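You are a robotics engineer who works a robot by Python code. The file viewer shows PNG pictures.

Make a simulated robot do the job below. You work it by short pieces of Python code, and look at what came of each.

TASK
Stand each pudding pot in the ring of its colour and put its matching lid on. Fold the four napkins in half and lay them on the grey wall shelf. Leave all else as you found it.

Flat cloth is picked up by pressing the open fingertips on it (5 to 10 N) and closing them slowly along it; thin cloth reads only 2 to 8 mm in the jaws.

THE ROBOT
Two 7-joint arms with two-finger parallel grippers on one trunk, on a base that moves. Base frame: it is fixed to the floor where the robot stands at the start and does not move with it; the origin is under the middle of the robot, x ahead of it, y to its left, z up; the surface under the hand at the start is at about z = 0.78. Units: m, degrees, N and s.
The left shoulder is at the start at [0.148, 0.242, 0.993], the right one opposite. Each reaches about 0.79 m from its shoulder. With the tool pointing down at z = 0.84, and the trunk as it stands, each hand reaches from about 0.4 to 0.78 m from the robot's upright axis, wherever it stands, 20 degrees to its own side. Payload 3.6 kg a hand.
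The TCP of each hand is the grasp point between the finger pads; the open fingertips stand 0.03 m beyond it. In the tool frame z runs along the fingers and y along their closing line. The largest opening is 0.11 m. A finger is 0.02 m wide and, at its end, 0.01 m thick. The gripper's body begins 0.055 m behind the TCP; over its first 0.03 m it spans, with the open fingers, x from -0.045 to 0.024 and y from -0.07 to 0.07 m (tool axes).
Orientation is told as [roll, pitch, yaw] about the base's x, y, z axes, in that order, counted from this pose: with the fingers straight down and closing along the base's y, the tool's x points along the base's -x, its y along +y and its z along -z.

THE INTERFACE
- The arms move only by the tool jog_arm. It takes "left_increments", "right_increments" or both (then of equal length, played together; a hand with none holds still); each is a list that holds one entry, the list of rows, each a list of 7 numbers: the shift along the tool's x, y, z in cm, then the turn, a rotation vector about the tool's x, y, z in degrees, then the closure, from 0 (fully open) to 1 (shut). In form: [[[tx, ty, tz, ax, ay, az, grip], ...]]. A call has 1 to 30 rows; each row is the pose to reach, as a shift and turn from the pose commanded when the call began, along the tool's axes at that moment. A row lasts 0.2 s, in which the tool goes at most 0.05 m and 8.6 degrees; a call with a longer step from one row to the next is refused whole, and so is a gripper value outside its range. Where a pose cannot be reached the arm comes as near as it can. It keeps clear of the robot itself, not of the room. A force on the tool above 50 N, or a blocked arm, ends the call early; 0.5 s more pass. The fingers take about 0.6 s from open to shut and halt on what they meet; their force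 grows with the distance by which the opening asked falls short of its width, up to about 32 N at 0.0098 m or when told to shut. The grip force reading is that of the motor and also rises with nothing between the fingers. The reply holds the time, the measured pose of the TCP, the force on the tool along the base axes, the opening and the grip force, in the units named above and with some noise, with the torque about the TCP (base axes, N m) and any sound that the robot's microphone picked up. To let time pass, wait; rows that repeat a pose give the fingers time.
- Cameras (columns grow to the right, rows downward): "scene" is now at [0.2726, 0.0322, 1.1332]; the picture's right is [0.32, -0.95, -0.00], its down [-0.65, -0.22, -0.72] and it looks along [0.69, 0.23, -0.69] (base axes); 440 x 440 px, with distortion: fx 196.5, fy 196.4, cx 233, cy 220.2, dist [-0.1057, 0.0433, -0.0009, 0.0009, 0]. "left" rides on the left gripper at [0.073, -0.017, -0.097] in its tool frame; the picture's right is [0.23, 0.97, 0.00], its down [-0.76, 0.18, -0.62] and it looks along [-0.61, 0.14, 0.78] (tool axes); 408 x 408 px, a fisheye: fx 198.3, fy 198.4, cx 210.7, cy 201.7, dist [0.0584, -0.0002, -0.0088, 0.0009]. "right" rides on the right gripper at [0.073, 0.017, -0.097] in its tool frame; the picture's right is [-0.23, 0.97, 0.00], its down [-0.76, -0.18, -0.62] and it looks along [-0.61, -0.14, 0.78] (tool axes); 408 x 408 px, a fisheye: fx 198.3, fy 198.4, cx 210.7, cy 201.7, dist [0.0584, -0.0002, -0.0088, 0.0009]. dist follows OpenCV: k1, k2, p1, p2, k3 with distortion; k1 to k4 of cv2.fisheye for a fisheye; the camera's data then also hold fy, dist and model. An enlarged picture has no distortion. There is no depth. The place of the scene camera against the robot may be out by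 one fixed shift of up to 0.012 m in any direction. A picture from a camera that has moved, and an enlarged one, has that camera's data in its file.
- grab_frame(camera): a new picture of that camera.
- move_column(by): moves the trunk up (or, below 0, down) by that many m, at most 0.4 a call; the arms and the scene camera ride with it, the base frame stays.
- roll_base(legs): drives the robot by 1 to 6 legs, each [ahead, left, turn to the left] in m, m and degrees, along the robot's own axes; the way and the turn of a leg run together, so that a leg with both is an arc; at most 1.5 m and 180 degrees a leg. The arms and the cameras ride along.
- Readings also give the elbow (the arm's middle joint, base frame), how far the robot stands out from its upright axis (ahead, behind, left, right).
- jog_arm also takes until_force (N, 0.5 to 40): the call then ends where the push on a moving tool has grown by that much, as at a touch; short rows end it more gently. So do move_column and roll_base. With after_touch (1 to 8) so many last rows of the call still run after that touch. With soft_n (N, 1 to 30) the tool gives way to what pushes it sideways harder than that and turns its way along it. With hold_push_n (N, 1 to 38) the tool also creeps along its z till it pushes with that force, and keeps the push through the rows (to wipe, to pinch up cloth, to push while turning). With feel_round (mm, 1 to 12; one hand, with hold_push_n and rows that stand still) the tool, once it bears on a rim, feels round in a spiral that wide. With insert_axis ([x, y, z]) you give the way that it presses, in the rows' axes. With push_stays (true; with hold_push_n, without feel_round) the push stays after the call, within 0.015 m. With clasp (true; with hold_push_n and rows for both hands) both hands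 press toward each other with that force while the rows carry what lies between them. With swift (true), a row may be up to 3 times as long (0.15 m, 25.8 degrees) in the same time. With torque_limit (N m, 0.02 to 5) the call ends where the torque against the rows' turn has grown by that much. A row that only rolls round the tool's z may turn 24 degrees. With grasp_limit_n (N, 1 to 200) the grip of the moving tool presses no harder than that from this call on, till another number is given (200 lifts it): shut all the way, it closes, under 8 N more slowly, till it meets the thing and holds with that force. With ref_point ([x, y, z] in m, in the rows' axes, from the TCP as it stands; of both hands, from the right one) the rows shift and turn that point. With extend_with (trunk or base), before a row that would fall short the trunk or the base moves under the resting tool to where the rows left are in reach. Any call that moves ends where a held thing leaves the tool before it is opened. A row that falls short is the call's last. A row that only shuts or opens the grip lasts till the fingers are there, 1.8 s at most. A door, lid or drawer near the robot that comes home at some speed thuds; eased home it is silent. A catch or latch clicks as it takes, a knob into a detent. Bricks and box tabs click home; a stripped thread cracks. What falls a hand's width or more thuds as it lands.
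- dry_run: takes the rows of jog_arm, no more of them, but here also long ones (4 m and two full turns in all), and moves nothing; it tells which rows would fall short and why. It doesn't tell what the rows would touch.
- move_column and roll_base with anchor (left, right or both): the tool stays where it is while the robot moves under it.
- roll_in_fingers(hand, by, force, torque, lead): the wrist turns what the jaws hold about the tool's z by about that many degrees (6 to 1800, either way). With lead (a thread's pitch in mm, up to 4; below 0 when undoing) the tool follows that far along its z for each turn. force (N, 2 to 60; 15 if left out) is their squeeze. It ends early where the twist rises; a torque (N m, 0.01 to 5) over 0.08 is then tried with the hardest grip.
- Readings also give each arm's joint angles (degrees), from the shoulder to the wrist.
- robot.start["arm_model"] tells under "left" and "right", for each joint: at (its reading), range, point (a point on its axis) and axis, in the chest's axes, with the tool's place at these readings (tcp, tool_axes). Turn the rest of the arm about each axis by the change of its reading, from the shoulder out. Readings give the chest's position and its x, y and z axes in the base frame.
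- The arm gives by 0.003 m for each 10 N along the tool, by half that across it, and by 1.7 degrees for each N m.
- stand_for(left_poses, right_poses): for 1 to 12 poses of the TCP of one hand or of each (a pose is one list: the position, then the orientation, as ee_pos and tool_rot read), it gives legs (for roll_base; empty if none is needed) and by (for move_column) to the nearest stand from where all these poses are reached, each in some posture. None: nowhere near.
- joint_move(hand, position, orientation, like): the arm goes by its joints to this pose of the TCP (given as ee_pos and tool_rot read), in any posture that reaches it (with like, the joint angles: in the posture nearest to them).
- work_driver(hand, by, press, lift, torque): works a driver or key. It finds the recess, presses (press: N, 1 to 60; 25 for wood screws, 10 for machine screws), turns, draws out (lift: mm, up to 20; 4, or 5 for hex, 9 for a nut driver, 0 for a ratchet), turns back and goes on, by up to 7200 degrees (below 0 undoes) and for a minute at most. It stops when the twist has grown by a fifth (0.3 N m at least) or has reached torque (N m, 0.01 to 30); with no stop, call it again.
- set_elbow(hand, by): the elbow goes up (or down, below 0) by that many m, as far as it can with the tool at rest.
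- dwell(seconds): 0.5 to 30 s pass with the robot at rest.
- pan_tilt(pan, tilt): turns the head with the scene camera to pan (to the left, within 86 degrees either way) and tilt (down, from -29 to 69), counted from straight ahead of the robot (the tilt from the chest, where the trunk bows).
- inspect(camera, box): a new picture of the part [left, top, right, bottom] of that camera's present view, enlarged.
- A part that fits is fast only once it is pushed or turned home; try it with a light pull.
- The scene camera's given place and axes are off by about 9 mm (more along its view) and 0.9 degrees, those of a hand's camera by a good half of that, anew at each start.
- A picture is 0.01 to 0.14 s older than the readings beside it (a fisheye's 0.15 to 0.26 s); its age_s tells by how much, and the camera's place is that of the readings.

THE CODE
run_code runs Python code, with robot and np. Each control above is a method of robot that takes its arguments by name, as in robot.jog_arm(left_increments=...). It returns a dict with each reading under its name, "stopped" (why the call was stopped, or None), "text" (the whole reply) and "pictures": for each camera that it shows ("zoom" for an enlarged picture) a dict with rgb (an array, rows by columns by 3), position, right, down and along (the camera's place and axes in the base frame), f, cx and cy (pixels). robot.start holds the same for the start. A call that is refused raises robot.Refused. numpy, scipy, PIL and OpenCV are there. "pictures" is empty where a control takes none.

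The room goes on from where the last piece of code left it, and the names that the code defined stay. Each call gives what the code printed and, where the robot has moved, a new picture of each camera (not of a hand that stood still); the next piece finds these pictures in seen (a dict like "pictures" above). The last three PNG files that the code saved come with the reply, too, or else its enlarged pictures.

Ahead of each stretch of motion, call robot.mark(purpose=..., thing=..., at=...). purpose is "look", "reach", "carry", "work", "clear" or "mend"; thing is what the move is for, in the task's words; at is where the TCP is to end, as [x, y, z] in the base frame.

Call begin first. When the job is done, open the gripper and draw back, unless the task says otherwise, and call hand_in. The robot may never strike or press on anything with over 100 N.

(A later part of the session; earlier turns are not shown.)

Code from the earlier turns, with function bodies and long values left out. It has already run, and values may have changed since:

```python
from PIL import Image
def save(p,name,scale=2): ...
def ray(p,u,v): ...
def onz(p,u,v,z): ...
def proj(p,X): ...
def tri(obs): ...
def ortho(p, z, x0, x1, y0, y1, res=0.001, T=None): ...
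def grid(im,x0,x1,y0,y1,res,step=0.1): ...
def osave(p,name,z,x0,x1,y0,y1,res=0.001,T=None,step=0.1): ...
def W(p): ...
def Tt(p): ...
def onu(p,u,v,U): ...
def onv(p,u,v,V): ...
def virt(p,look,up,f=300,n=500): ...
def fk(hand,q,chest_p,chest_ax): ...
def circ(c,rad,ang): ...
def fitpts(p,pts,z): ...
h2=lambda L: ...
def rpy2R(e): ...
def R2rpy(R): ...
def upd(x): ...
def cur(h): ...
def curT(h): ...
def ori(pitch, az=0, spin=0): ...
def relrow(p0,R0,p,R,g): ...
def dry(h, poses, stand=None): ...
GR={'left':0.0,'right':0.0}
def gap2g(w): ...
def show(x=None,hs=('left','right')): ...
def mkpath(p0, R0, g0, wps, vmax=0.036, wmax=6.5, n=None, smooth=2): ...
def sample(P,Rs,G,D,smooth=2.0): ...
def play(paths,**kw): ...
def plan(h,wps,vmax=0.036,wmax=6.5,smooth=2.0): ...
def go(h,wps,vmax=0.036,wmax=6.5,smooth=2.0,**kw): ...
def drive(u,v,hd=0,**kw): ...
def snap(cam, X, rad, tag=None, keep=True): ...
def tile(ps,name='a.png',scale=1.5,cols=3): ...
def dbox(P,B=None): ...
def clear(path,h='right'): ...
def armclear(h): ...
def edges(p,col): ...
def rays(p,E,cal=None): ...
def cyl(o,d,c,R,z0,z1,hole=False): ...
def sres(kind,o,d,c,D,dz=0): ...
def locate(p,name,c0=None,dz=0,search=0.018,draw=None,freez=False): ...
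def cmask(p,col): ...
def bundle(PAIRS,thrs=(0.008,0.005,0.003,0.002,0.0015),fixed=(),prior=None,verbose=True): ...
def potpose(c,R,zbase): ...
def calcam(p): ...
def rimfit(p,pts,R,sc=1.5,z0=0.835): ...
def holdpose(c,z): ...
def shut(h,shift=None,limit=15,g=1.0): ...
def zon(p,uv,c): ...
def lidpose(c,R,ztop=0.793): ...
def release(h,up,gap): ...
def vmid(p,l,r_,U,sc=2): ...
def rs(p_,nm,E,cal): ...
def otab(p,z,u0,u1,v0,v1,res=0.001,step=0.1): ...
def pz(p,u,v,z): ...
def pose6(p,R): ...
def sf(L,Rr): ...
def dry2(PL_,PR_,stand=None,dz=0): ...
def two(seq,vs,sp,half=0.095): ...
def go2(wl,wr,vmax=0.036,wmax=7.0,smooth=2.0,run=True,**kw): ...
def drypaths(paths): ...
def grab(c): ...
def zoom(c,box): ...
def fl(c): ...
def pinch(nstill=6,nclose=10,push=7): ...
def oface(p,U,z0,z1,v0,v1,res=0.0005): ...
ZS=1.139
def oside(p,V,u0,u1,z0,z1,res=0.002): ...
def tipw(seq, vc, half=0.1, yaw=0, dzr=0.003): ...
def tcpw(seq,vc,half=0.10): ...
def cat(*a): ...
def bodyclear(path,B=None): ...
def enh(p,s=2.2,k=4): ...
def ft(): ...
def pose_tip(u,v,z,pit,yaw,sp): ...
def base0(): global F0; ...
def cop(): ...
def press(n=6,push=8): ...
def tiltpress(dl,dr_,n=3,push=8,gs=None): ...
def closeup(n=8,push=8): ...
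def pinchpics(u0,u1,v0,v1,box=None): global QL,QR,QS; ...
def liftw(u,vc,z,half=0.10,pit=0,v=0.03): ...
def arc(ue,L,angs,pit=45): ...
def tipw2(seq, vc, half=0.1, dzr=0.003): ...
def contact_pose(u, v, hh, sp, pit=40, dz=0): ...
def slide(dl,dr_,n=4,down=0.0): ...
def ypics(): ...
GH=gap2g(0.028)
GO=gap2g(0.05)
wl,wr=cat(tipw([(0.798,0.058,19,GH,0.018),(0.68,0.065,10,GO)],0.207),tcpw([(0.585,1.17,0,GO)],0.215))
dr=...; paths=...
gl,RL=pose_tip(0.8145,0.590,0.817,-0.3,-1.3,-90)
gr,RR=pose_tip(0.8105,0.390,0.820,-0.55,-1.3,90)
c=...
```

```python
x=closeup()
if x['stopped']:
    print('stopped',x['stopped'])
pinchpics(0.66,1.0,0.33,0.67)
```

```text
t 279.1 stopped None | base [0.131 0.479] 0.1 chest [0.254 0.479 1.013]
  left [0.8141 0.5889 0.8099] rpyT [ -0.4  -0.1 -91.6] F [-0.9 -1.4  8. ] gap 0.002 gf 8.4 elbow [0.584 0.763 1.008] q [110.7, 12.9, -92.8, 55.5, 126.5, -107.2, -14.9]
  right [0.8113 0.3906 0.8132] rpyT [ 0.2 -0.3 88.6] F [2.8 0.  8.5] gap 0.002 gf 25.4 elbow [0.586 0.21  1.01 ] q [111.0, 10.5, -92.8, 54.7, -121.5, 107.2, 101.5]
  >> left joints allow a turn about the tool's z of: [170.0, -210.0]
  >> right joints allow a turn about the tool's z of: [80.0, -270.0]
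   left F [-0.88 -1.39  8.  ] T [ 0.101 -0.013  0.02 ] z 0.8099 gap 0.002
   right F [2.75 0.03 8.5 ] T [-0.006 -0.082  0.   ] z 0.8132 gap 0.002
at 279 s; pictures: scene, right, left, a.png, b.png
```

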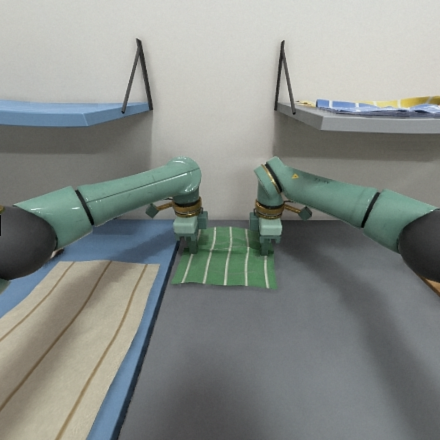

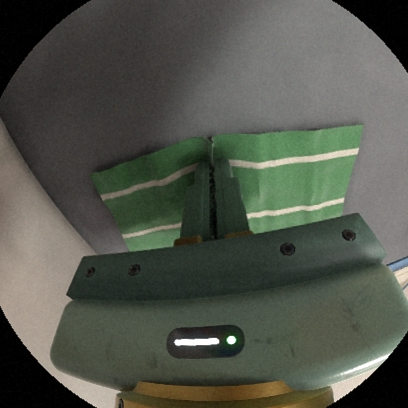

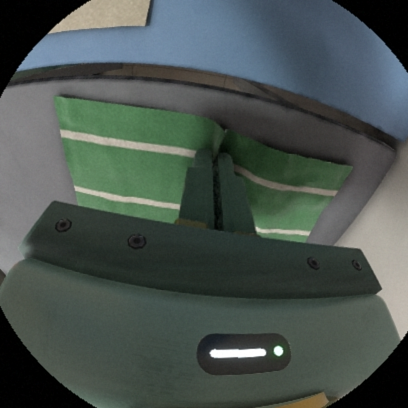

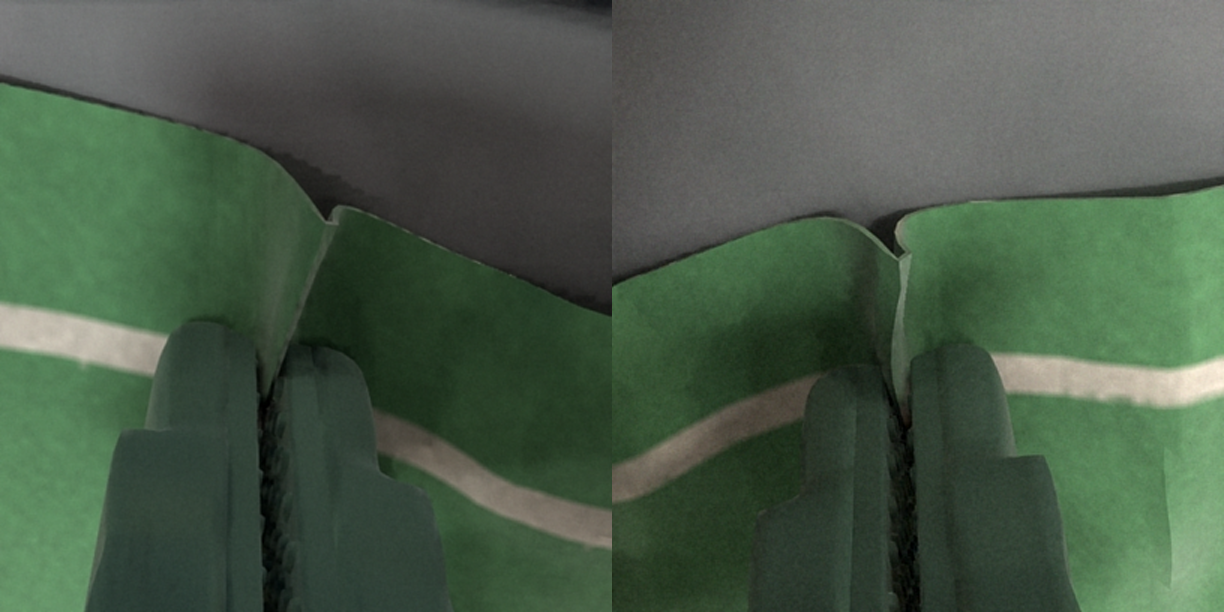

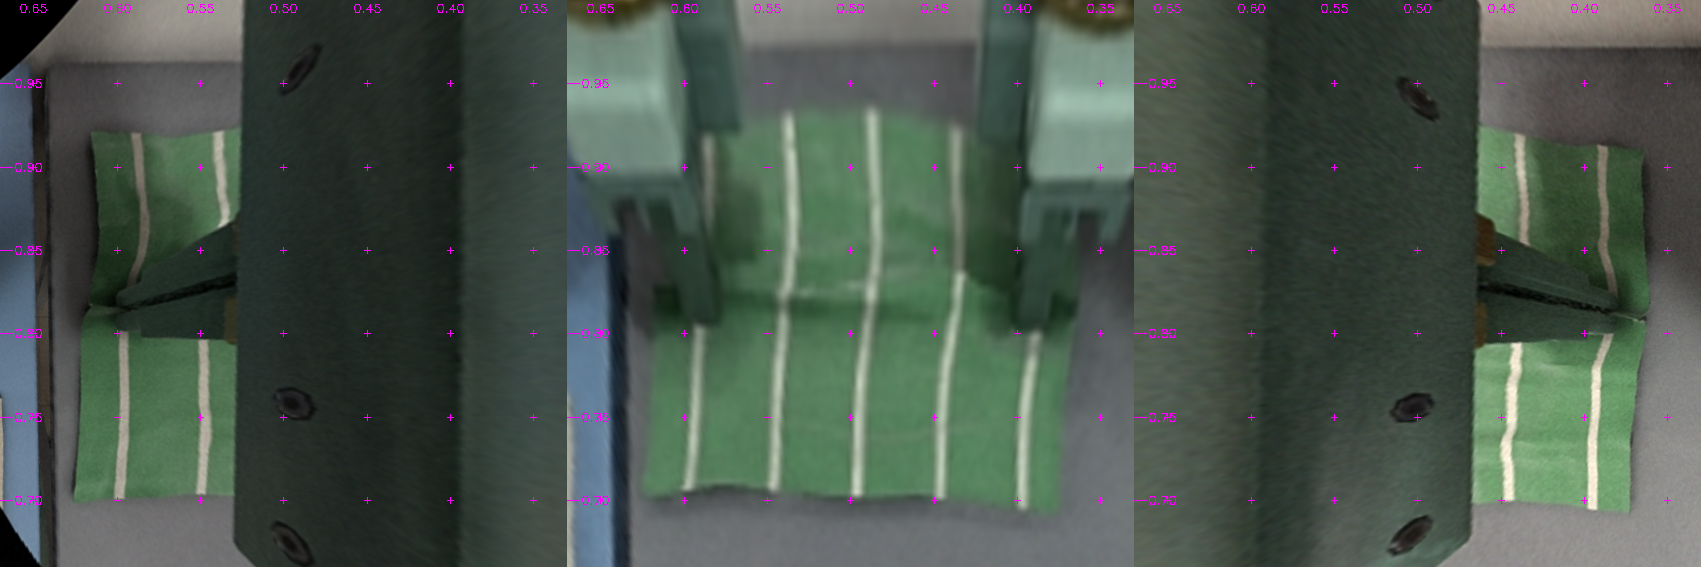

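```python
pl=curT('left')[0]; pr=curT('right')[0]; print(pl,pr,GR)
vc=0.49
w=[(([pl[0]-0.004,pl[1],0.846],ori(0,0,-90),1.0,0.012),([pr[0]-0.004,pr[1],0.849],ori(0,0,90),1.0,0.012)),
   liftw(0.72,vc,0.852,half=0.098,pit=6,v=0.025),liftw(0.62,vc,0.885,half=0.098,pit=6),liftw(0.565,vc,0.965,half=0.098)]
P=go2([a for a,b in w],[b for a,b in w],run=False)
print(len(P['left'])); print(drypaths(P))
```

```text
[0.81411715 0.58893333 0.8099    ] [0.81126559 0.39059349 0.8132    ] {'left': np.float64(1.0), 'right': np.float64(1.0)}
16
every row is in reach
at 279 s; pictures: scene
```

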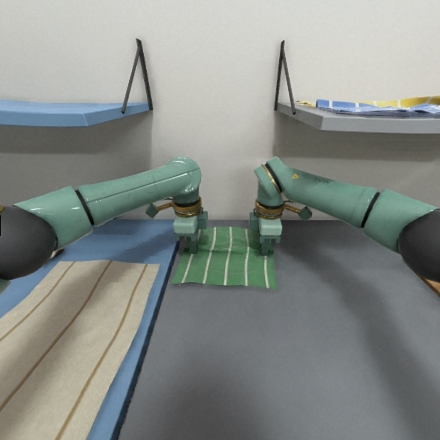

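```python
robot.mark(purpose='carry',thing='green napkin',at=list(W([0.565,0.588,0.965])))
x=play(P); show(); ft()
tile([zoom('scene',[130,130,330,330])])
```

```text
t 282.8 stopped None | base [0.131 0.479] 0.1 chest [0.255 0.479 1.013]
  left [0.5631 0.5884 0.9617] rpyT [ -0.2  -0.1 -89.7] F [ 0.  -0.3 -0.4] gap 0.002 gf 7.9 elbow [0.511 0.873 1.143] q [140.3, 34.3, -93.9, 120.2, 153.0, -108.2, 29.7]
  right [0.5685 0.393  0.9669] rpyT [ 0.5  0.2 90.1] F [-0.3 -0.2 -0.1] gap 0.002 gf 25.6 elbow [0.549 0.113 1.09 ] q [125.8, 28.8, -77.5, 116.3, -112.8, 126.8, 136.3]
  >> left joints allow a turn about the tool's z of: [230.0, -170.0]
  >> right joints allow a turn about the tool's z of: [60.0, -310.0]
   left F [ 0.   -0.32 -0.4 ] T [ 0.028 -0.009  0.01 ] z 0.9617 gap 0.002
   right F [-0.28 -0.22 -0.1 ] T [ 0.013 -0.025 -0.01 ] z 0.9669 gap 0.002
at 283 s; pictures: scene, right, left, a.png
```

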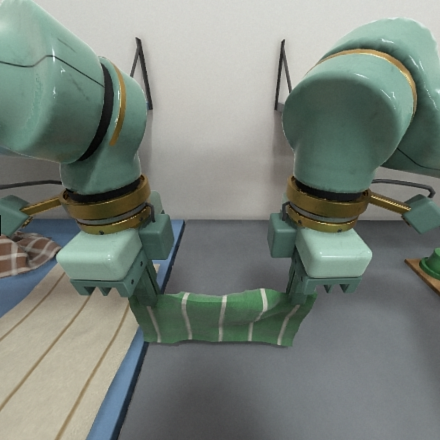

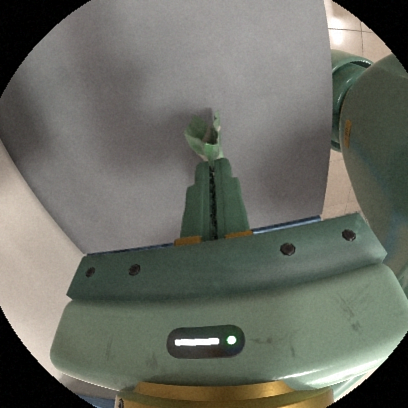

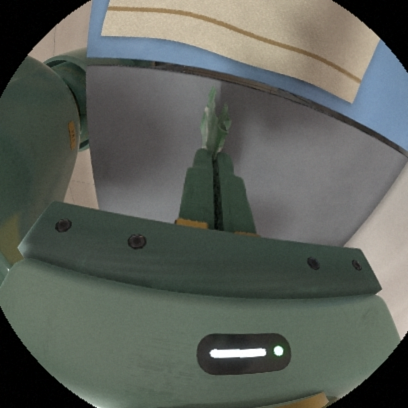

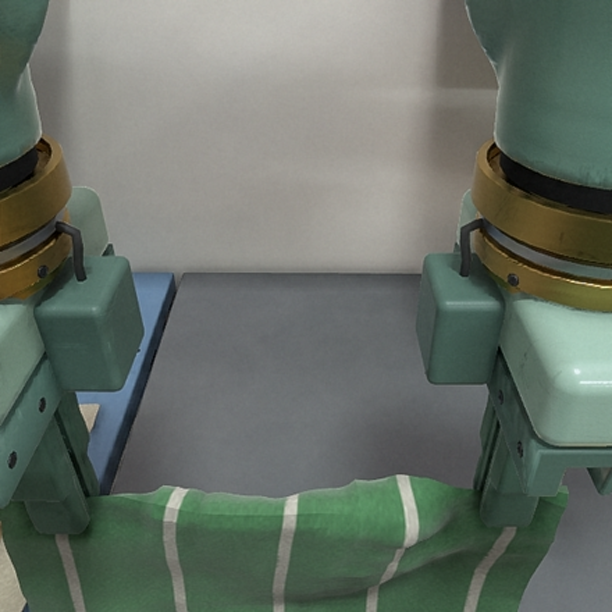

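```python
robot.mark(purpose='carry',thing='green napkin',at=list(W([0.585,0.055,1.227])))
x=upd(robot.move_column(by=0.265)); show()
if not x['stopped']:
    x=drive(0.15,-0.055,0); show()
QS=grab('scene')
Image.fromarray(otab(QS,ZS,0.62,1.0,-0.32,0.42,0.0007,0.05)).save('b.png')
```

```text
t 287.1 stopped None | base [0.131 0.479] 0.1 chest [0.16  0.479 1.278]
  left [0.5627 0.5882 1.2254] rpyT [ -0.1   0.1 -89.7] F [-0.3 -0.5 -0.5] gap 0.002 gf 7.8 elbow [0.435 0.848 1.406] q [122.4, 29.1, -100.0, 100.5, 149.6, -109.1, 14.5]
  right [0.5692 0.3925 1.23  ] rpyT [ 0.6  0.3 90.1] F [ 0.  -0.3  0.2] gap 0.002 gf 25.3 elbow [0.455 0.131 1.378] q [114.7, 25.3, -89.9, 96.1, -111.2, 119.8, 121.1]
t 291.1 stopped None | base [ 0.151 -0.055] 0.0 chest [ 0.177 -0.054  1.278]
  left [0.5805 0.0519 1.2263] rpyT [ -0.1   0.1 -90.1] F [-0.2 -0.7 -0.2] gap 0.002 gf 9.1 elbow [0.454 0.313 1.406] q [122.4, 29.0, -100.0, 100.4, 149.7, -109.2, 14.5]
  right [ 0.5854 -0.1436  1.2309] rpyT [ 0.5  0.2 89.8] F [ 0.  -0.2  0. ] gap 0.002 gf 25.0 elbow [ 0.47  -0.404  1.378] q [114.8, 25.3, -89.8, 96.1, -111.2, 119.9, 121.1]
at 291 s; pictures: scene, right, left, b.png
```

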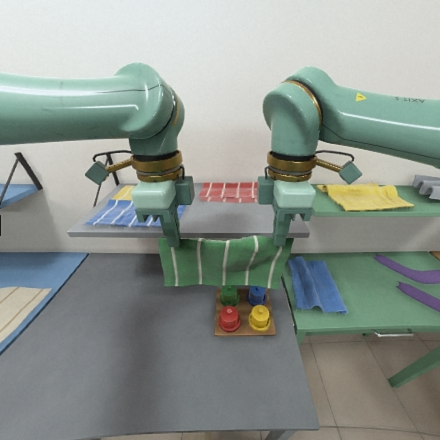

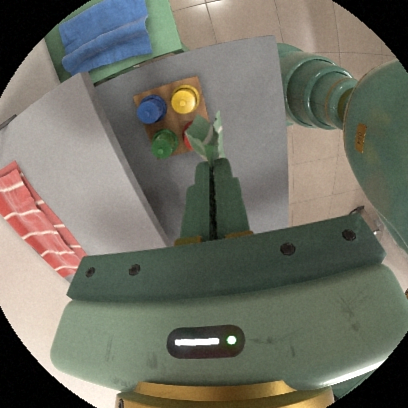

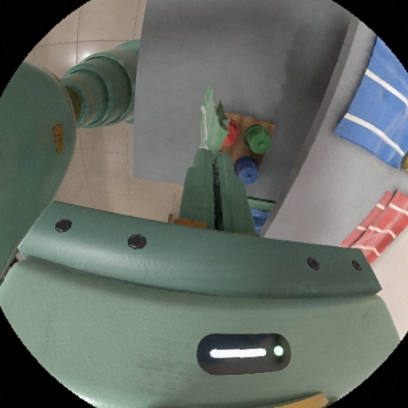

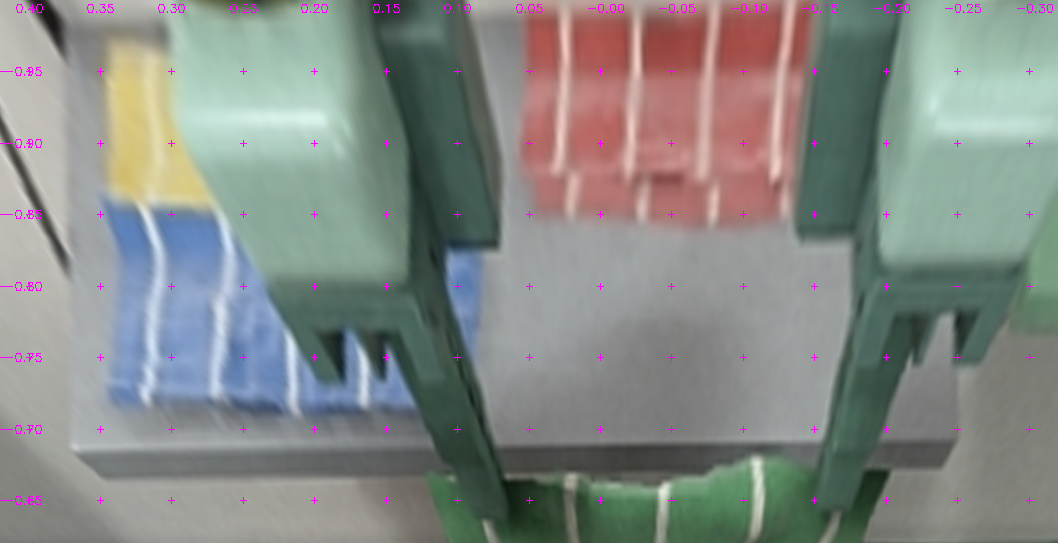

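```python
vc=-0.078
P=go2(*tipw([(0.635,0.054,11,1.0),(0.72,0.04,16,1.0,0.022),(0.808,0.026,20,1.0,0.02)],vc,half=0.098),vmax=0.028,run=False)
print(len(P['left'])); print(drypaths(P))
for (p,R,g) in P['left']: print(np.round(p+0.03*R[:,2],3))
```

```text
13
every row is in reach
[0.587 0.048 1.196]
[0.605 0.038 1.195]
[0.629 0.026 1.193]
[0.651 0.02  1.19 ]
[0.672 0.02  1.187]
[0.692 0.02  1.184]
[0.713 0.02  1.18 ]
[0.733 0.02  1.177]
[0.752 0.02  1.174]
[0.77  0.02  1.171]
[0.789 0.02  1.168]
[0.803 0.02  1.166]
[0.808 0.02  1.165]
at 291 s; pictures: scene
```

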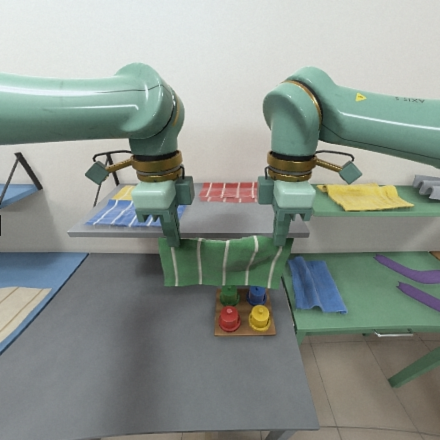

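```python
robot.mark(purpose='carry',thing='green napkin',at=list(W(P['left'][-1][0])))
x=play(P); show(); ft()
QS,QL,QR=grab('scene'),grab('left'),grab('right')
Image.fromarray(np.hstack([otab(p_,ZS+0.003,0.64,0.92,-0.27,0.11,0.0007,0.05) for p_ in(QL,QS,QR)])).save('b.png')
tile([zoom('left',[90,70,290,270]),zoom('right',[150,70,350,270])])
```

```text
t 294.2 stopped None | base [ 0.151 -0.055] 0.0 chest [ 0.177 -0.054  1.277]
  left [0.7975 0.0199 1.1933] rpyT [ 19.7   0.  -90.2] F [-0.3  0.2 -0.6] gap 0.002 gf 8.4 elbow [0.506 0.195 1.336] q [105.8, 7.0, -92.6, 49.7, 116.0, -98.4, -16.6]
  right [ 0.7979 -0.1755  1.1959] rpyT [-19.8   0.2  90. ] F [-0.5 -0.5 -0.2] gap 0.002 gf 24.9 elbow [ 0.499 -0.341  1.34 ] q [106.7, 13.4, -93.8, 54.7, -122.7, 97.5, 101.8]
  >> left joints allow a turn about the tool's z of: [160.0, -210.0]
  >> right joints allow a turn about the tool's z of: [80.0, -270.0]
   left F [-0.35  0.22 -0.6 ] T [-0.035 -0.073 -0.02 ] z 1.1933 gap 0.002
   right F [-0.47 -0.47 -0.2 ] T [ 0.035 -0.054  0.03 ] z 1.1959 gap 0.002
at 294 s; pictures: scene, right, left, b.png, a.png
```

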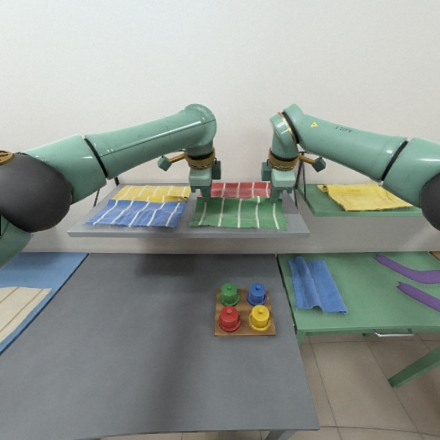

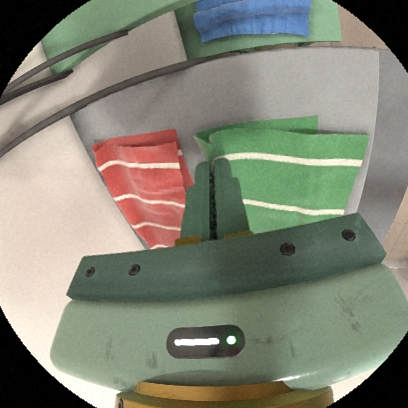

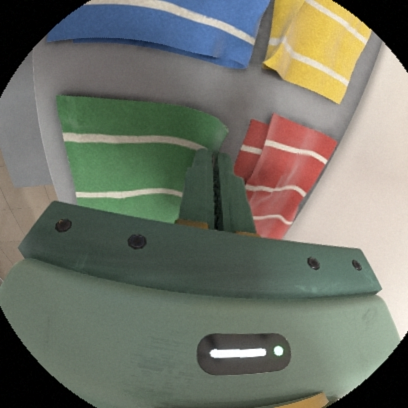

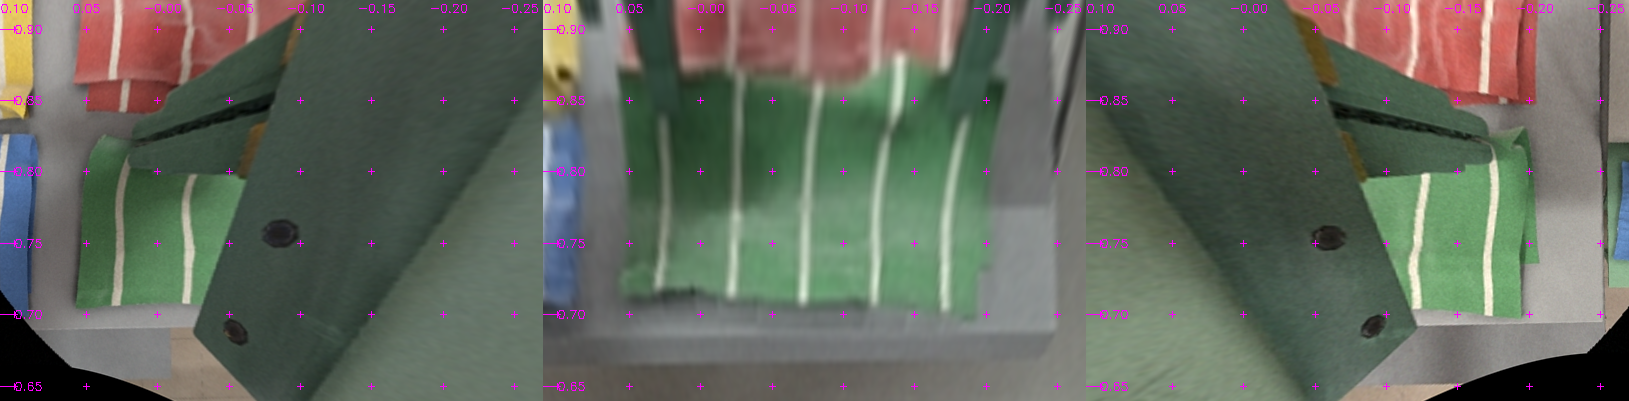

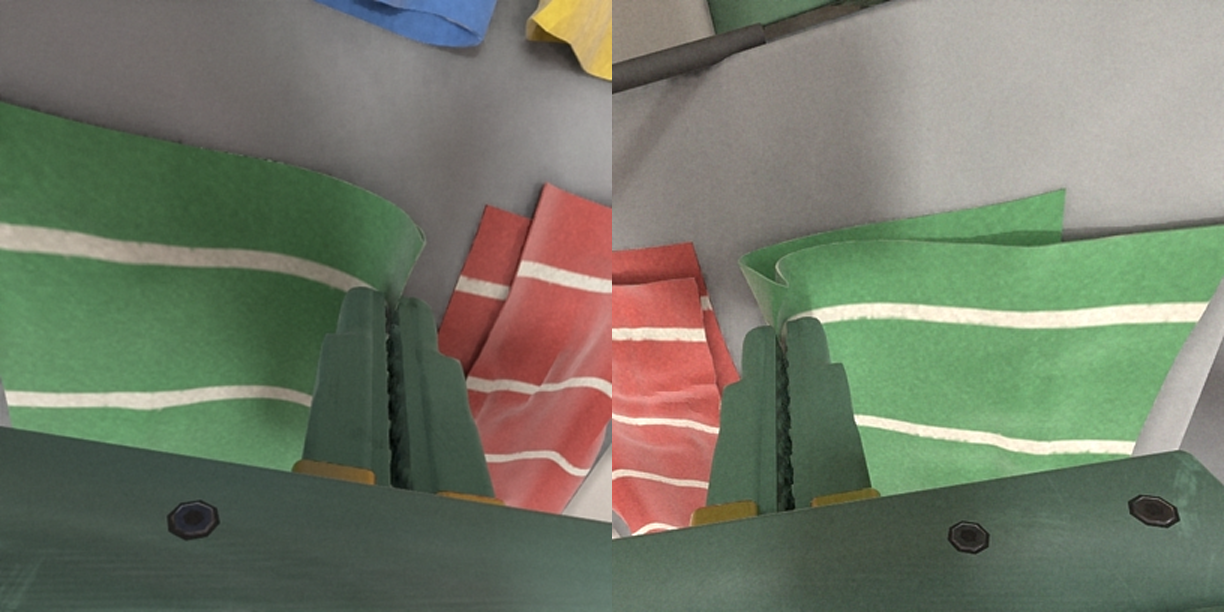

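```python
tile([zoom('scene',[180,165,250,235]),zoom('scene',[230,165,300,235])])
a=zoom('right',[180,105,260,185]); b=zoom('left',[170,100,250,180])
Image.fromarray(np.hstack([a['rgb'],b['rgb']])).save('b.png')
a=zoom('right',[280,95,380,195]); b=zoom('left',[40,80,140,180])
Image.fromarray(np.hstack([a['rgb'],b['rgb']])).save('c.png')
```

```text
at 294 s; pictures: a.png, b.png, c.png
```

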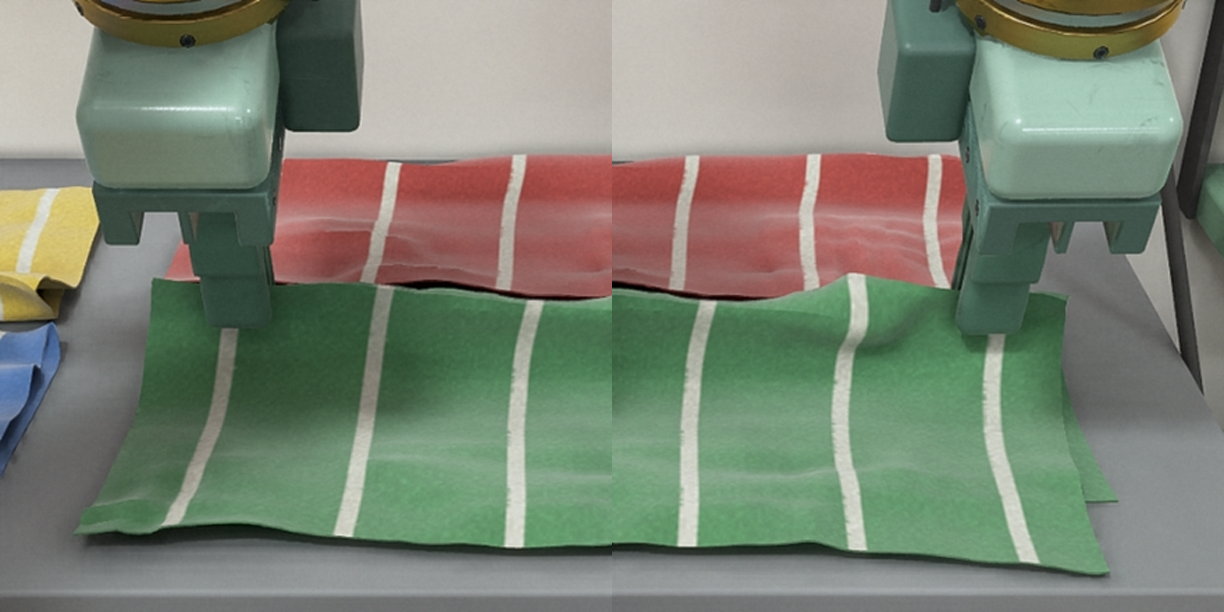

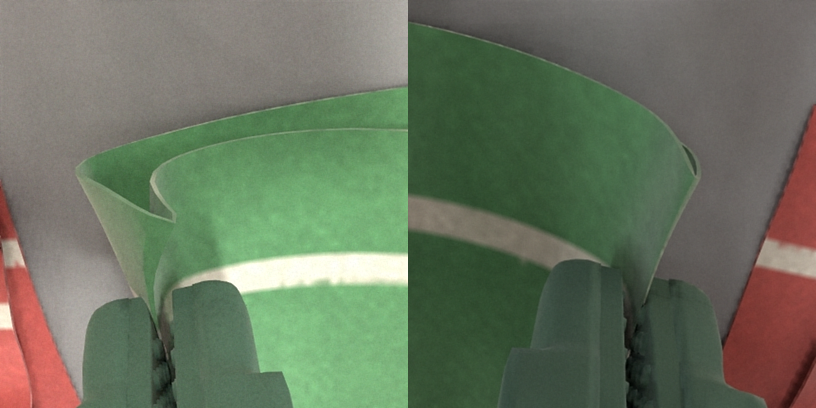

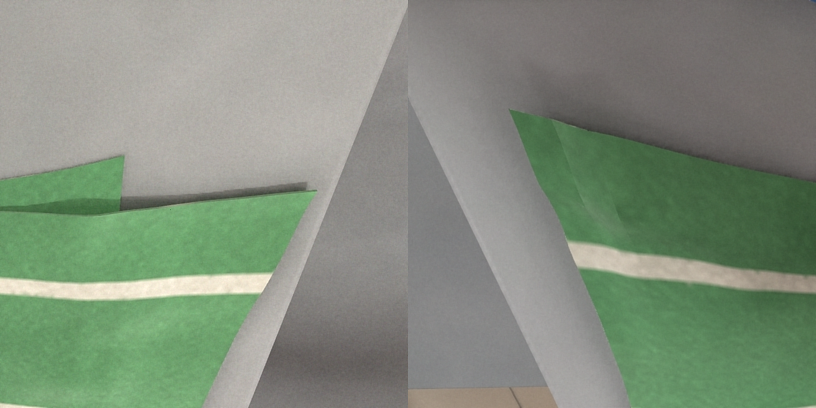

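```python
Lw,_=tipw([(0.809,0.023,20,1.0),(0.811,0.020,20,1.0)],vc,half=0.098)
_,Rw=tipw([(0.811,0.013,20,1.0),(0.826,0.011,20,1.0)],vc,half=0.097)
P=go2(Lw,Rw,vmax=0.006,smooth=1.0,run=False); print(len(P['left']),drypaths(P))
robot.mark(purpose='work',thing='green napkin',at=list(W(Rw[-1][0])))
x=play(P); show(); ft()
QS,QL,QR=grab('scene'),grab('left'),grab('right')
Image.fromarray(np.hstack([otab(p_,ZS+0.003,0.64,0.92,-0.27,0.11,0.0007,0.05) for p_ in(QL,QS,QR)])).save('b.png')
tile([zoom('scene',[230,165,300,235]),zoom('right',[170,70,390,290])])
```

```text
6 every row is in reach
t 295.8 stopped None | base [ 0.151 -0.055] 0.0 chest [ 0.177 -0.054  1.277]
  left [0.8012 0.0202 1.1874] rpyT [ 20.2   0.1 -89.7] F [-0.3 -0.1 -0.3] gap 0.002 gf 8.3 elbow [0.506 0.194 1.333] q [105.2, 6.9, -92.9, 49.4, 114.7, -97.2, -16.6]
  right [ 0.8151 -0.175   1.1814] rpyT [-20.2  -0.3  89.9] F [-0.6 -0.6  0. ] gap 0.002 gf 25.5 elbow [ 0.502 -0.325  1.329] q [104.5, 10.3, -93.4, 47.5, -122.2, 94.8, 99.1]
  >> left joints allow a turn about the tool's z of: [160.0, -210.0]
  >> right joints allow a turn about the tool's z of: [80.0, -270.0]
   left F [-0.25 -0.13 -0.3 ] T [ 0.003 -0.054  0.   ] z 1.1874 gap 0.002
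   right F [-0.63 -0.63  0.  ] T [ 0.066 -0.054  0.02 ] z 1.1814 gap 0.002
at 296 s; pictures: scene, right, left, b.png, a.png
```

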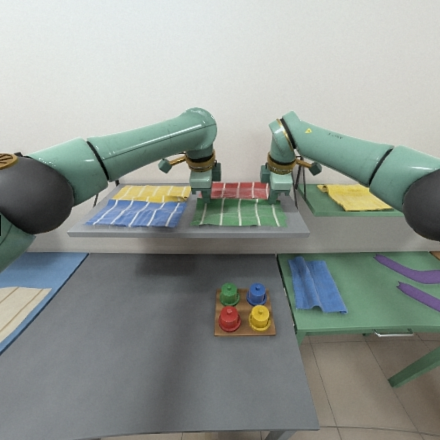

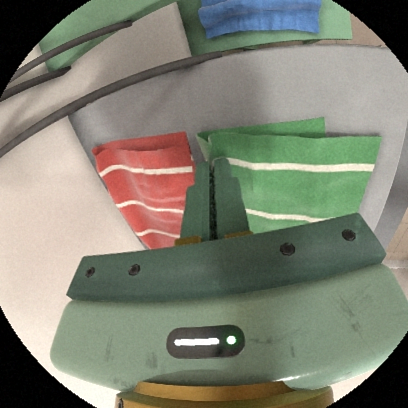

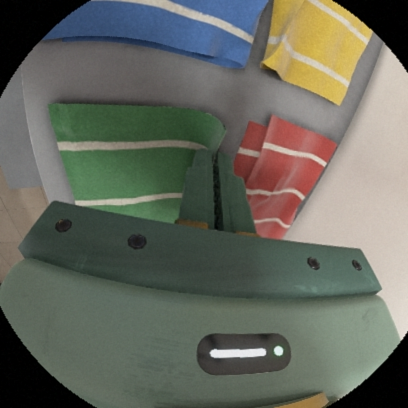

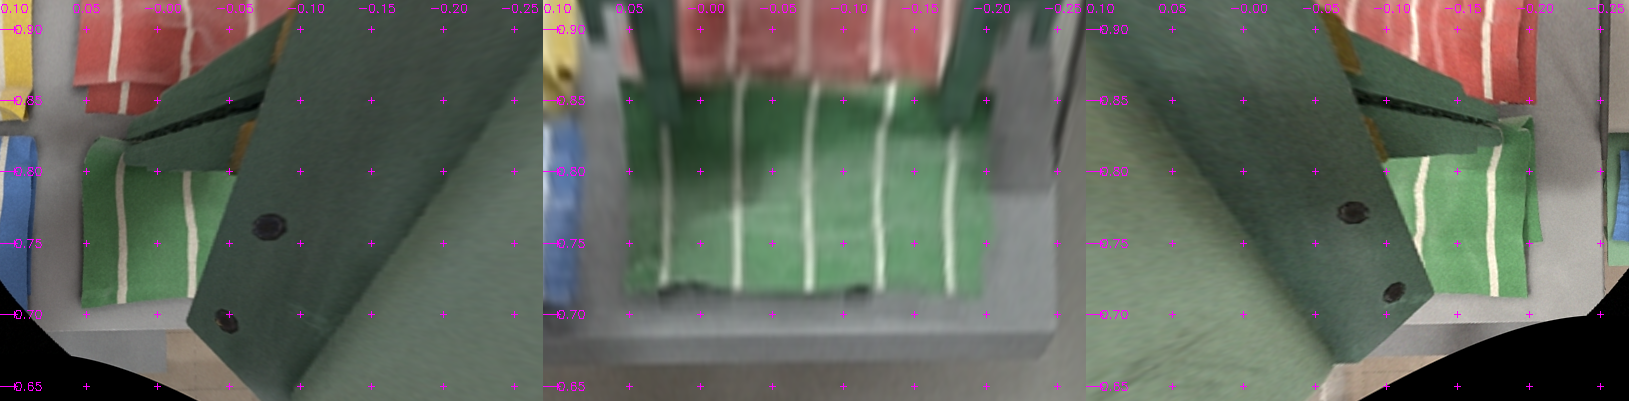

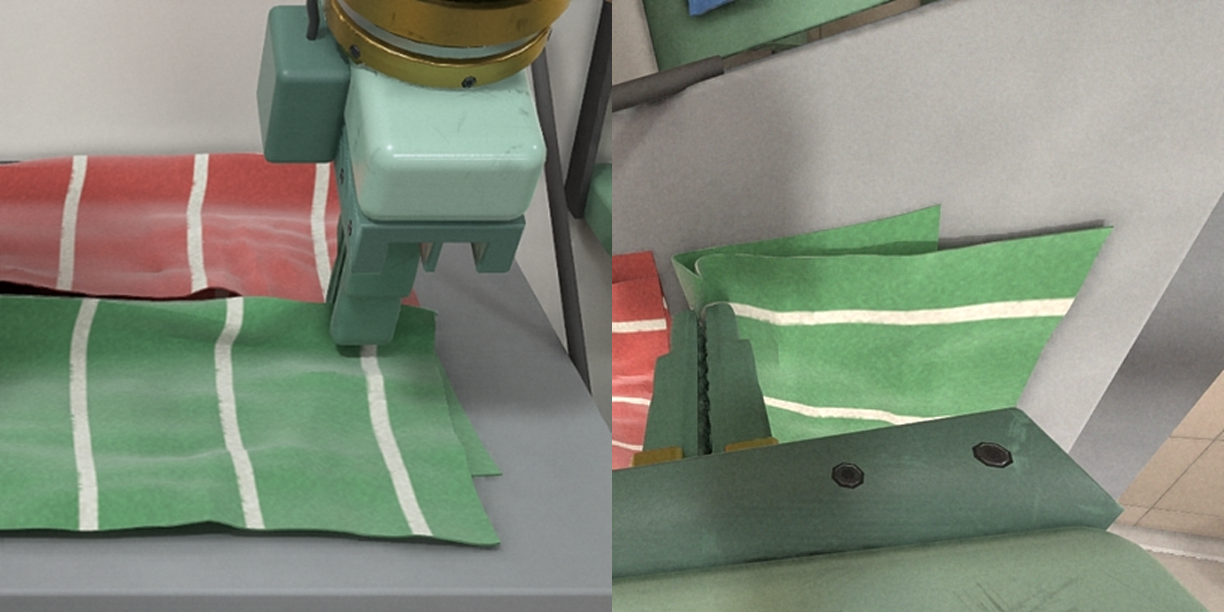

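```python
Lw,_=tipw([(0.811,0.021,20,1.0),(0.813,0.023,20,GH,0.001)],vc,half=0.098)
_,Rw=tipw([(0.8255,0.015,20,1.0),(0.827,0.021,20,GH,0.0015)],vc,half=0.097)
P=go2(Lw,Rw,vmax=0.006,smooth=1.0,run=False); print(len(P['left']),[round(g,2) for p,R,g in P['left']])
Lw2,_=tipw([(0.803,0.058,20,GH,0.018)],vc,half=0.098)
_,Rw2=tipw([(0.817,0.058,20,GH,0.018)],vc,half=0.097)
robot.mark(purpose='clear',thing='green napkin',at=list(W(Rw2[-1][0])))
x=play(P); ft()
x=go2(Lw2,Rw2,smooth=1.0); show()
QS,QL,QR=grab('scene'),grab('left'),grab('right')
Image.fromarray(np.hstack([otab(p_,ZS+0.003,0.64,0.92,-0.27,0.11,0.0007,0.05) for p_ in(QL,QS,QR)])).save('b.png')
tile([zoom('scene',[185,150,295,260]),zoom('right',[170,70,370,270])])
```

```text
6 [1.0, 0.95, 0.89, 0.83, 0.77, 0.75]
   left F [-0.38 -0.19 -0.1 ] T [ 0.01  -0.066 -0.01 ] z 1.1899 gap 0.0286
   right F [-0.79 -0.47 -0.2 ] T [ 0.048 -0.111  0.02 ] z 1.1908 gap 0.0279
t 298.3 stopped None | base [ 0.151 -0.055] 0.0 chest [ 0.177 -0.054  1.277]
  left [0.7919 0.0203 1.2257] rpyT [ 20.2  -0.4 -90. ] F [-0.3 -0.  -0.4] gap 0.0286 gf 0.1 elbow [0.502 0.198 1.352] q [108.5, 7.4, -91.0, 50.3, 118.3, -102.0, -14.8]
  right [ 0.8062 -0.1749  1.2288] rpyT [-20.1   0.2  90. ] F [-0.5 -0.6 -0.3] gap 0.0279 gf 0.0 elbow [ 0.497 -0.322  1.356] q [109.6, 9.9, -94.0, 46.8, -121.1, 100.1, 96.0]
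  >> left joints allow a turn about the tool's z of: [160.0, -210.0]
  >> right joints allow a turn about the tool's z of: [80.0, -270.0]
at 298 s; pictures: scene, right, left, b.png, a.png
```

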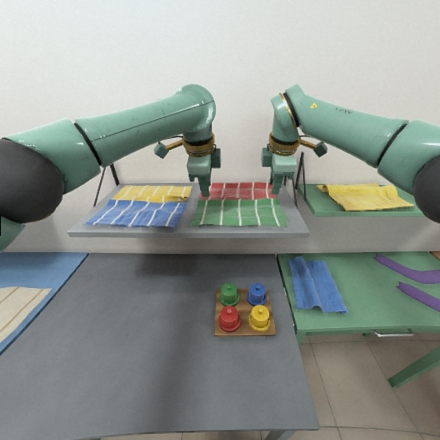

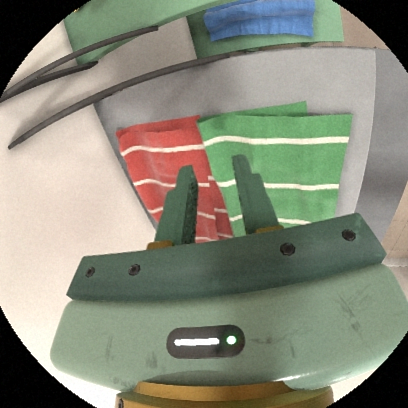

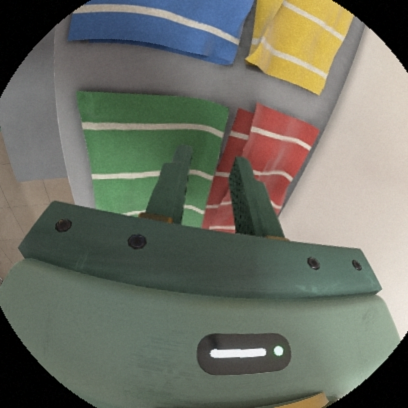

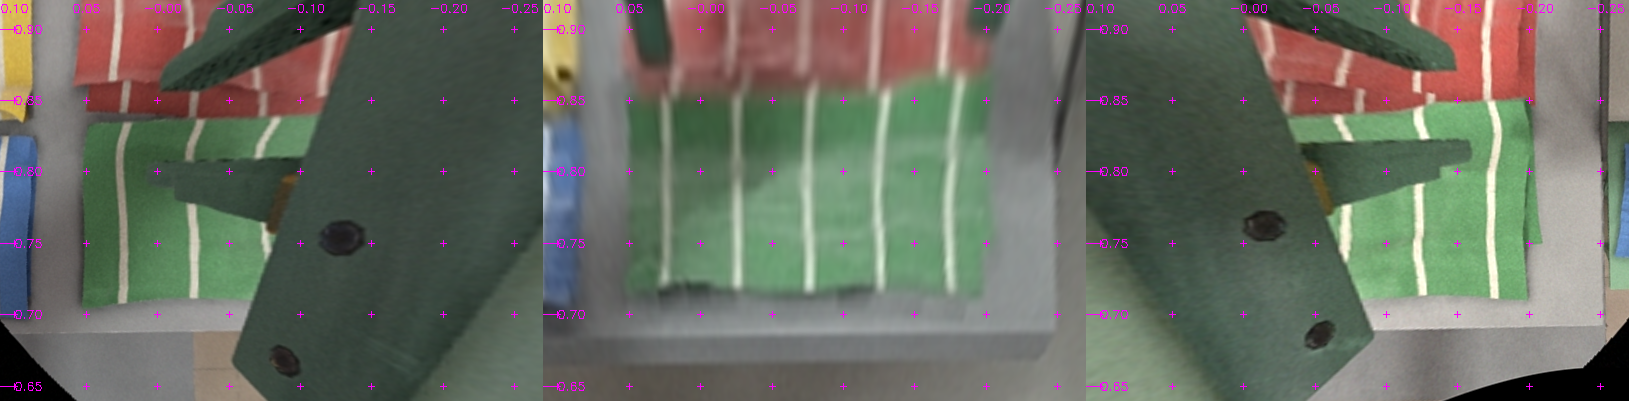

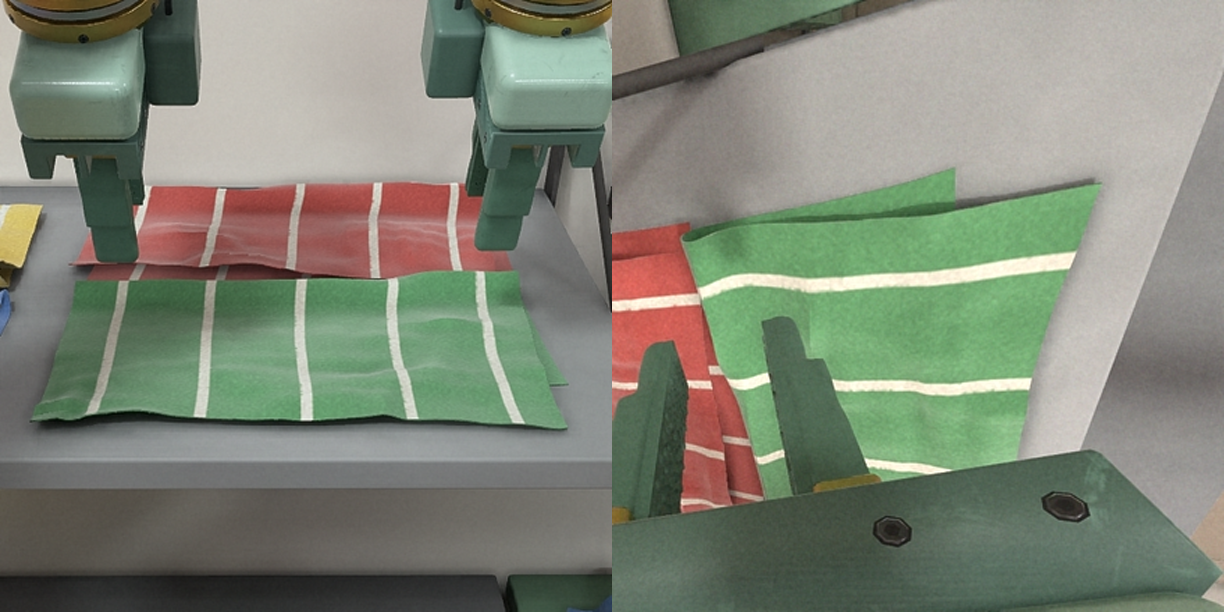

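```python
def cpose(u,v,hh,sp,pit=40,az=0,dz=0):
    R=ori(pit,az,sp);a=np.radians(pit);b=np.radians(az)
    tip=np.array([u+0.008*np.cos(a)*np.cos(b),v+0.008*np.cos(a)*np.sin(b),ZS+dz+hh+0.008*np.sin(a)])
    return tip-0.03*R[:,2],R
from scipy.spatial import cKDTree
def handpts(p,R):
    g=[[x,y,z] for x in np.linspace(-0.045,0.024,8) for y in np.linspace(-0.07,0.07,15) for z in np.linspace(-0.055,-0.12,8)]
    g+=[[0.05*np.cos(t),0.05*np.sin(t),z] for t in np.linspace(0,6.28,24) for z in np.linspace(-0.1,-0.26,17)]
    g+=[[x,y,z] for x in(-0.012,0.012) for y in(-0.02,0.02) for z in np.linspace(0.03,-0.055,9)]
    return p+np.array(g)@R.T
def hh_clear(a,b): return cKDTree(handpts(*a)).query(handpts(*b))[0].min()
for vl,azl,pl_,pr_ in [(-0.125,-12,40,40),(-0.115,-12,40,40),(-0.125,-20,40,40),(-0.11,-15,40,30),(-0.12,-20,45,30),(-0.10,0,40,40),(-0.10,-10,40,40)]:
    a=cpose(0.718,vl,0,-90,pl_,azl)
    print(vl,azl,pl_,pr_,[round(hh_clear(a,cpose(u,-0.211,0,90,pr_,0,0.003)),3) for u in(0.757,0.725)])
print(pz(QR,306,101,ZS+0.002),pz(QR,350,113,ZS+0.004))
```

```text
-0.125 -12 40 40 [np.float64(0.001), np.float64(0.004)]
-0.115 -12 40 40 [np.float64(0.006), np.float64(0.008)]
-0.125 -20 40 40 [np.float64(0.004), np.float64(0.003)]
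-0.11 -15 40 30 [np.float64(0.008), np.float64(0.012)]
-0.12 -20 45 30 [np.float64(0.005), np.float64(0.007)]
-0.1 0 40 40 [np.float64(0.017), np.float64(0.014)]
-0.1 -10 40 40 [np.float64(0.021), np.float64(0.021)]
[ 0.7494 -0.2085  1.141 ] [ 0.7124 -0.1996  1.143 ]
at 298 s; pictures: none, as the robot has not moved
```

```python
ims=[]
for box in([188,200,228,240],[220,200,260,240],[252,200,292,240]):
    z=zoom('scene',box); a=z['rgb'].astype(float)/255
    a=(a**0.55*255).astype(np.uint8); ims.append(np.array(Image.fromarray(a).resize((600,600),Image.LANCZOS)))
Image.fromarray(np.hstack(ims)).save('c.png')
```

```text
at 298 s; pictures: c.png
```

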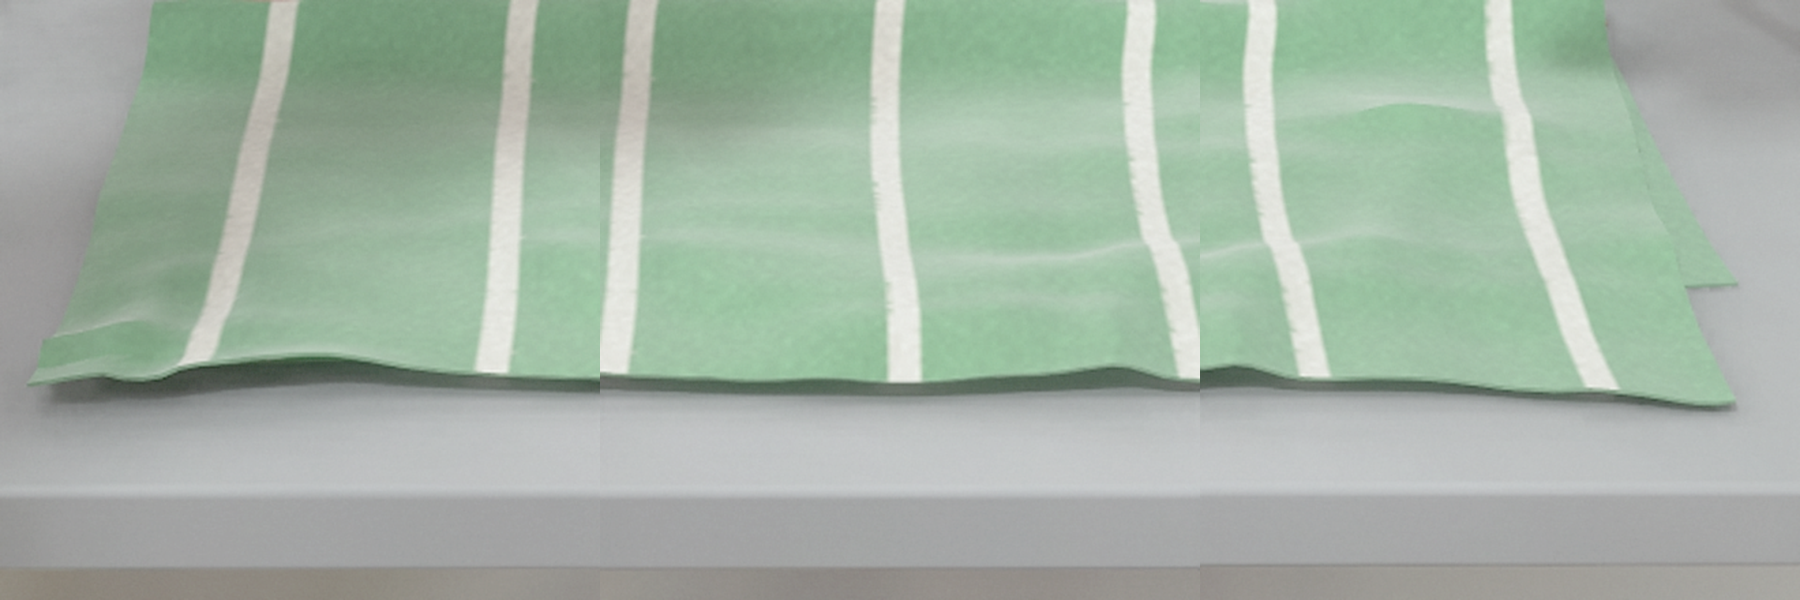

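```python
hl=cpose(0.716,-0.103,0.02,-90,40,-10); hr=cpose(0.756,-0.212,0.02,90,35,0,0.003)
ml=cpose(0.75,-0.05,0.048,-90,31,-5); mr=cpose(0.78,-0.197,0.048,90,28,0,0.003)
P=go2([(*ml,0.9),(*hl,1.0,0.02)],[(*mr,0.9),(*hr,1.0,0.02)],vmax=0.03,run=False)
print(len(P['left']),drypaths(P))
print([round(hh_clear(a[:2],b[:2]),3) for a,b in zip(P['left'],P['right'])])
print(bodyclear(P['left']),bodyclear(P['right']))
for a,b in zip(P['left'],P['right']): print(np.round(a[0]+0.03*a[1][:,2],3),np.round(b[0]+0.03*b[1][:,2],3),round(a[2],2))
```

```text
9 every row is in reach
[np.float64(0.093), np.float64(0.083), np.float64(0.07), np.float64(0.057), np.float64(0.046), np.float64(0.037), np.float64(0.027), np.float64(0.021), np.float64(0.018)]
0.006 0.01
[0.798 0.014 1.197] [ 0.814 -0.177  1.2  ] 0.76
[ 0.788 -0.002  1.195] [ 0.807 -0.182  1.198] 0.79
[ 0.773 -0.025  1.193] [ 0.798 -0.189  1.196] 0.84
[ 0.76  -0.046  1.19 ] [ 0.789 -0.195  1.193] 0.89
[ 0.749 -0.062  1.185] [ 0.782 -0.2    1.188] 0.92
[ 0.74  -0.076  1.178] [ 0.775 -0.204  1.181] 0.95
[ 0.731 -0.09   1.171] [ 0.769 -0.208  1.174] 0.97
[ 0.725 -0.1    1.166] [ 0.764 -0.211  1.169] 0.99
[ 0.722 -0.104  1.164] [ 0.763 -0.212  1.167] 1.0
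at 298 s; pictures: scene
```

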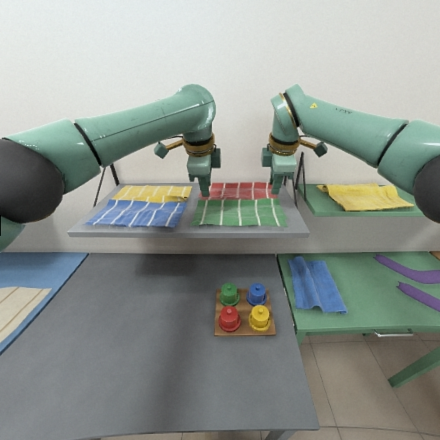

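```python
robot.mark(purpose='mend',thing='green napkin',at=list(W(hr[0])))
x=play(P); show(); ft()
QS,QL,QR=grab('scene'),grab('left'),grab('right')
Image.fromarray(np.hstack([otab(p_,ZS+0.003,0.66,0.88,-0.27,0.07,0.0006,0.02) for p_ in(QL,QS,QR)])).save('b.png')
tile([zoom('left',[150,80,290,220]),zoom('right',[160,80,300,220])])
```

```text
t 300.7 stopped None | base [ 0.151 -0.055] 0.0 chest [ 0.177 -0.054  1.278]
  left [ 0.7033 -0.1014  1.1868] rpyT [ 39.5   0.2 -99.9] F [-0.4  0.1 -0.4] gap 0.0 gf 25.0 elbow [0.501 0.196 1.353] q [109.2, 7.1, -97.9, 87.6, 91.7, -86.8, 12.2]
  right [ 0.7456 -0.2118  1.1906] rpyT [-34.8  -0.3  90.1] F [-0.9 -1.1 -0.1] gap 0.0 gf 25.3 elbow [ 0.465 -0.445  1.33 ] q [105.9, 33.5, -93.3, 93.2, -137.0, 89.3, 126.5]
  >> left joints allow a turn about the tool's z of: [140.0, -160.0]
  >> right joints allow a turn about the tool's z of: [60.0, -310.0]
   left F [-0.38  0.13 -0.4 ] T [-0.025 -0.076 -0.02 ] z 1.1868 gap 0.0
   right F [-0.88 -1.08 -0.1 ] T [ 0.089 -0.114  0.08 ] z 1.1906 gap 0.0
at 301 s; pictures: scene, right, left, b.png, a.png
```

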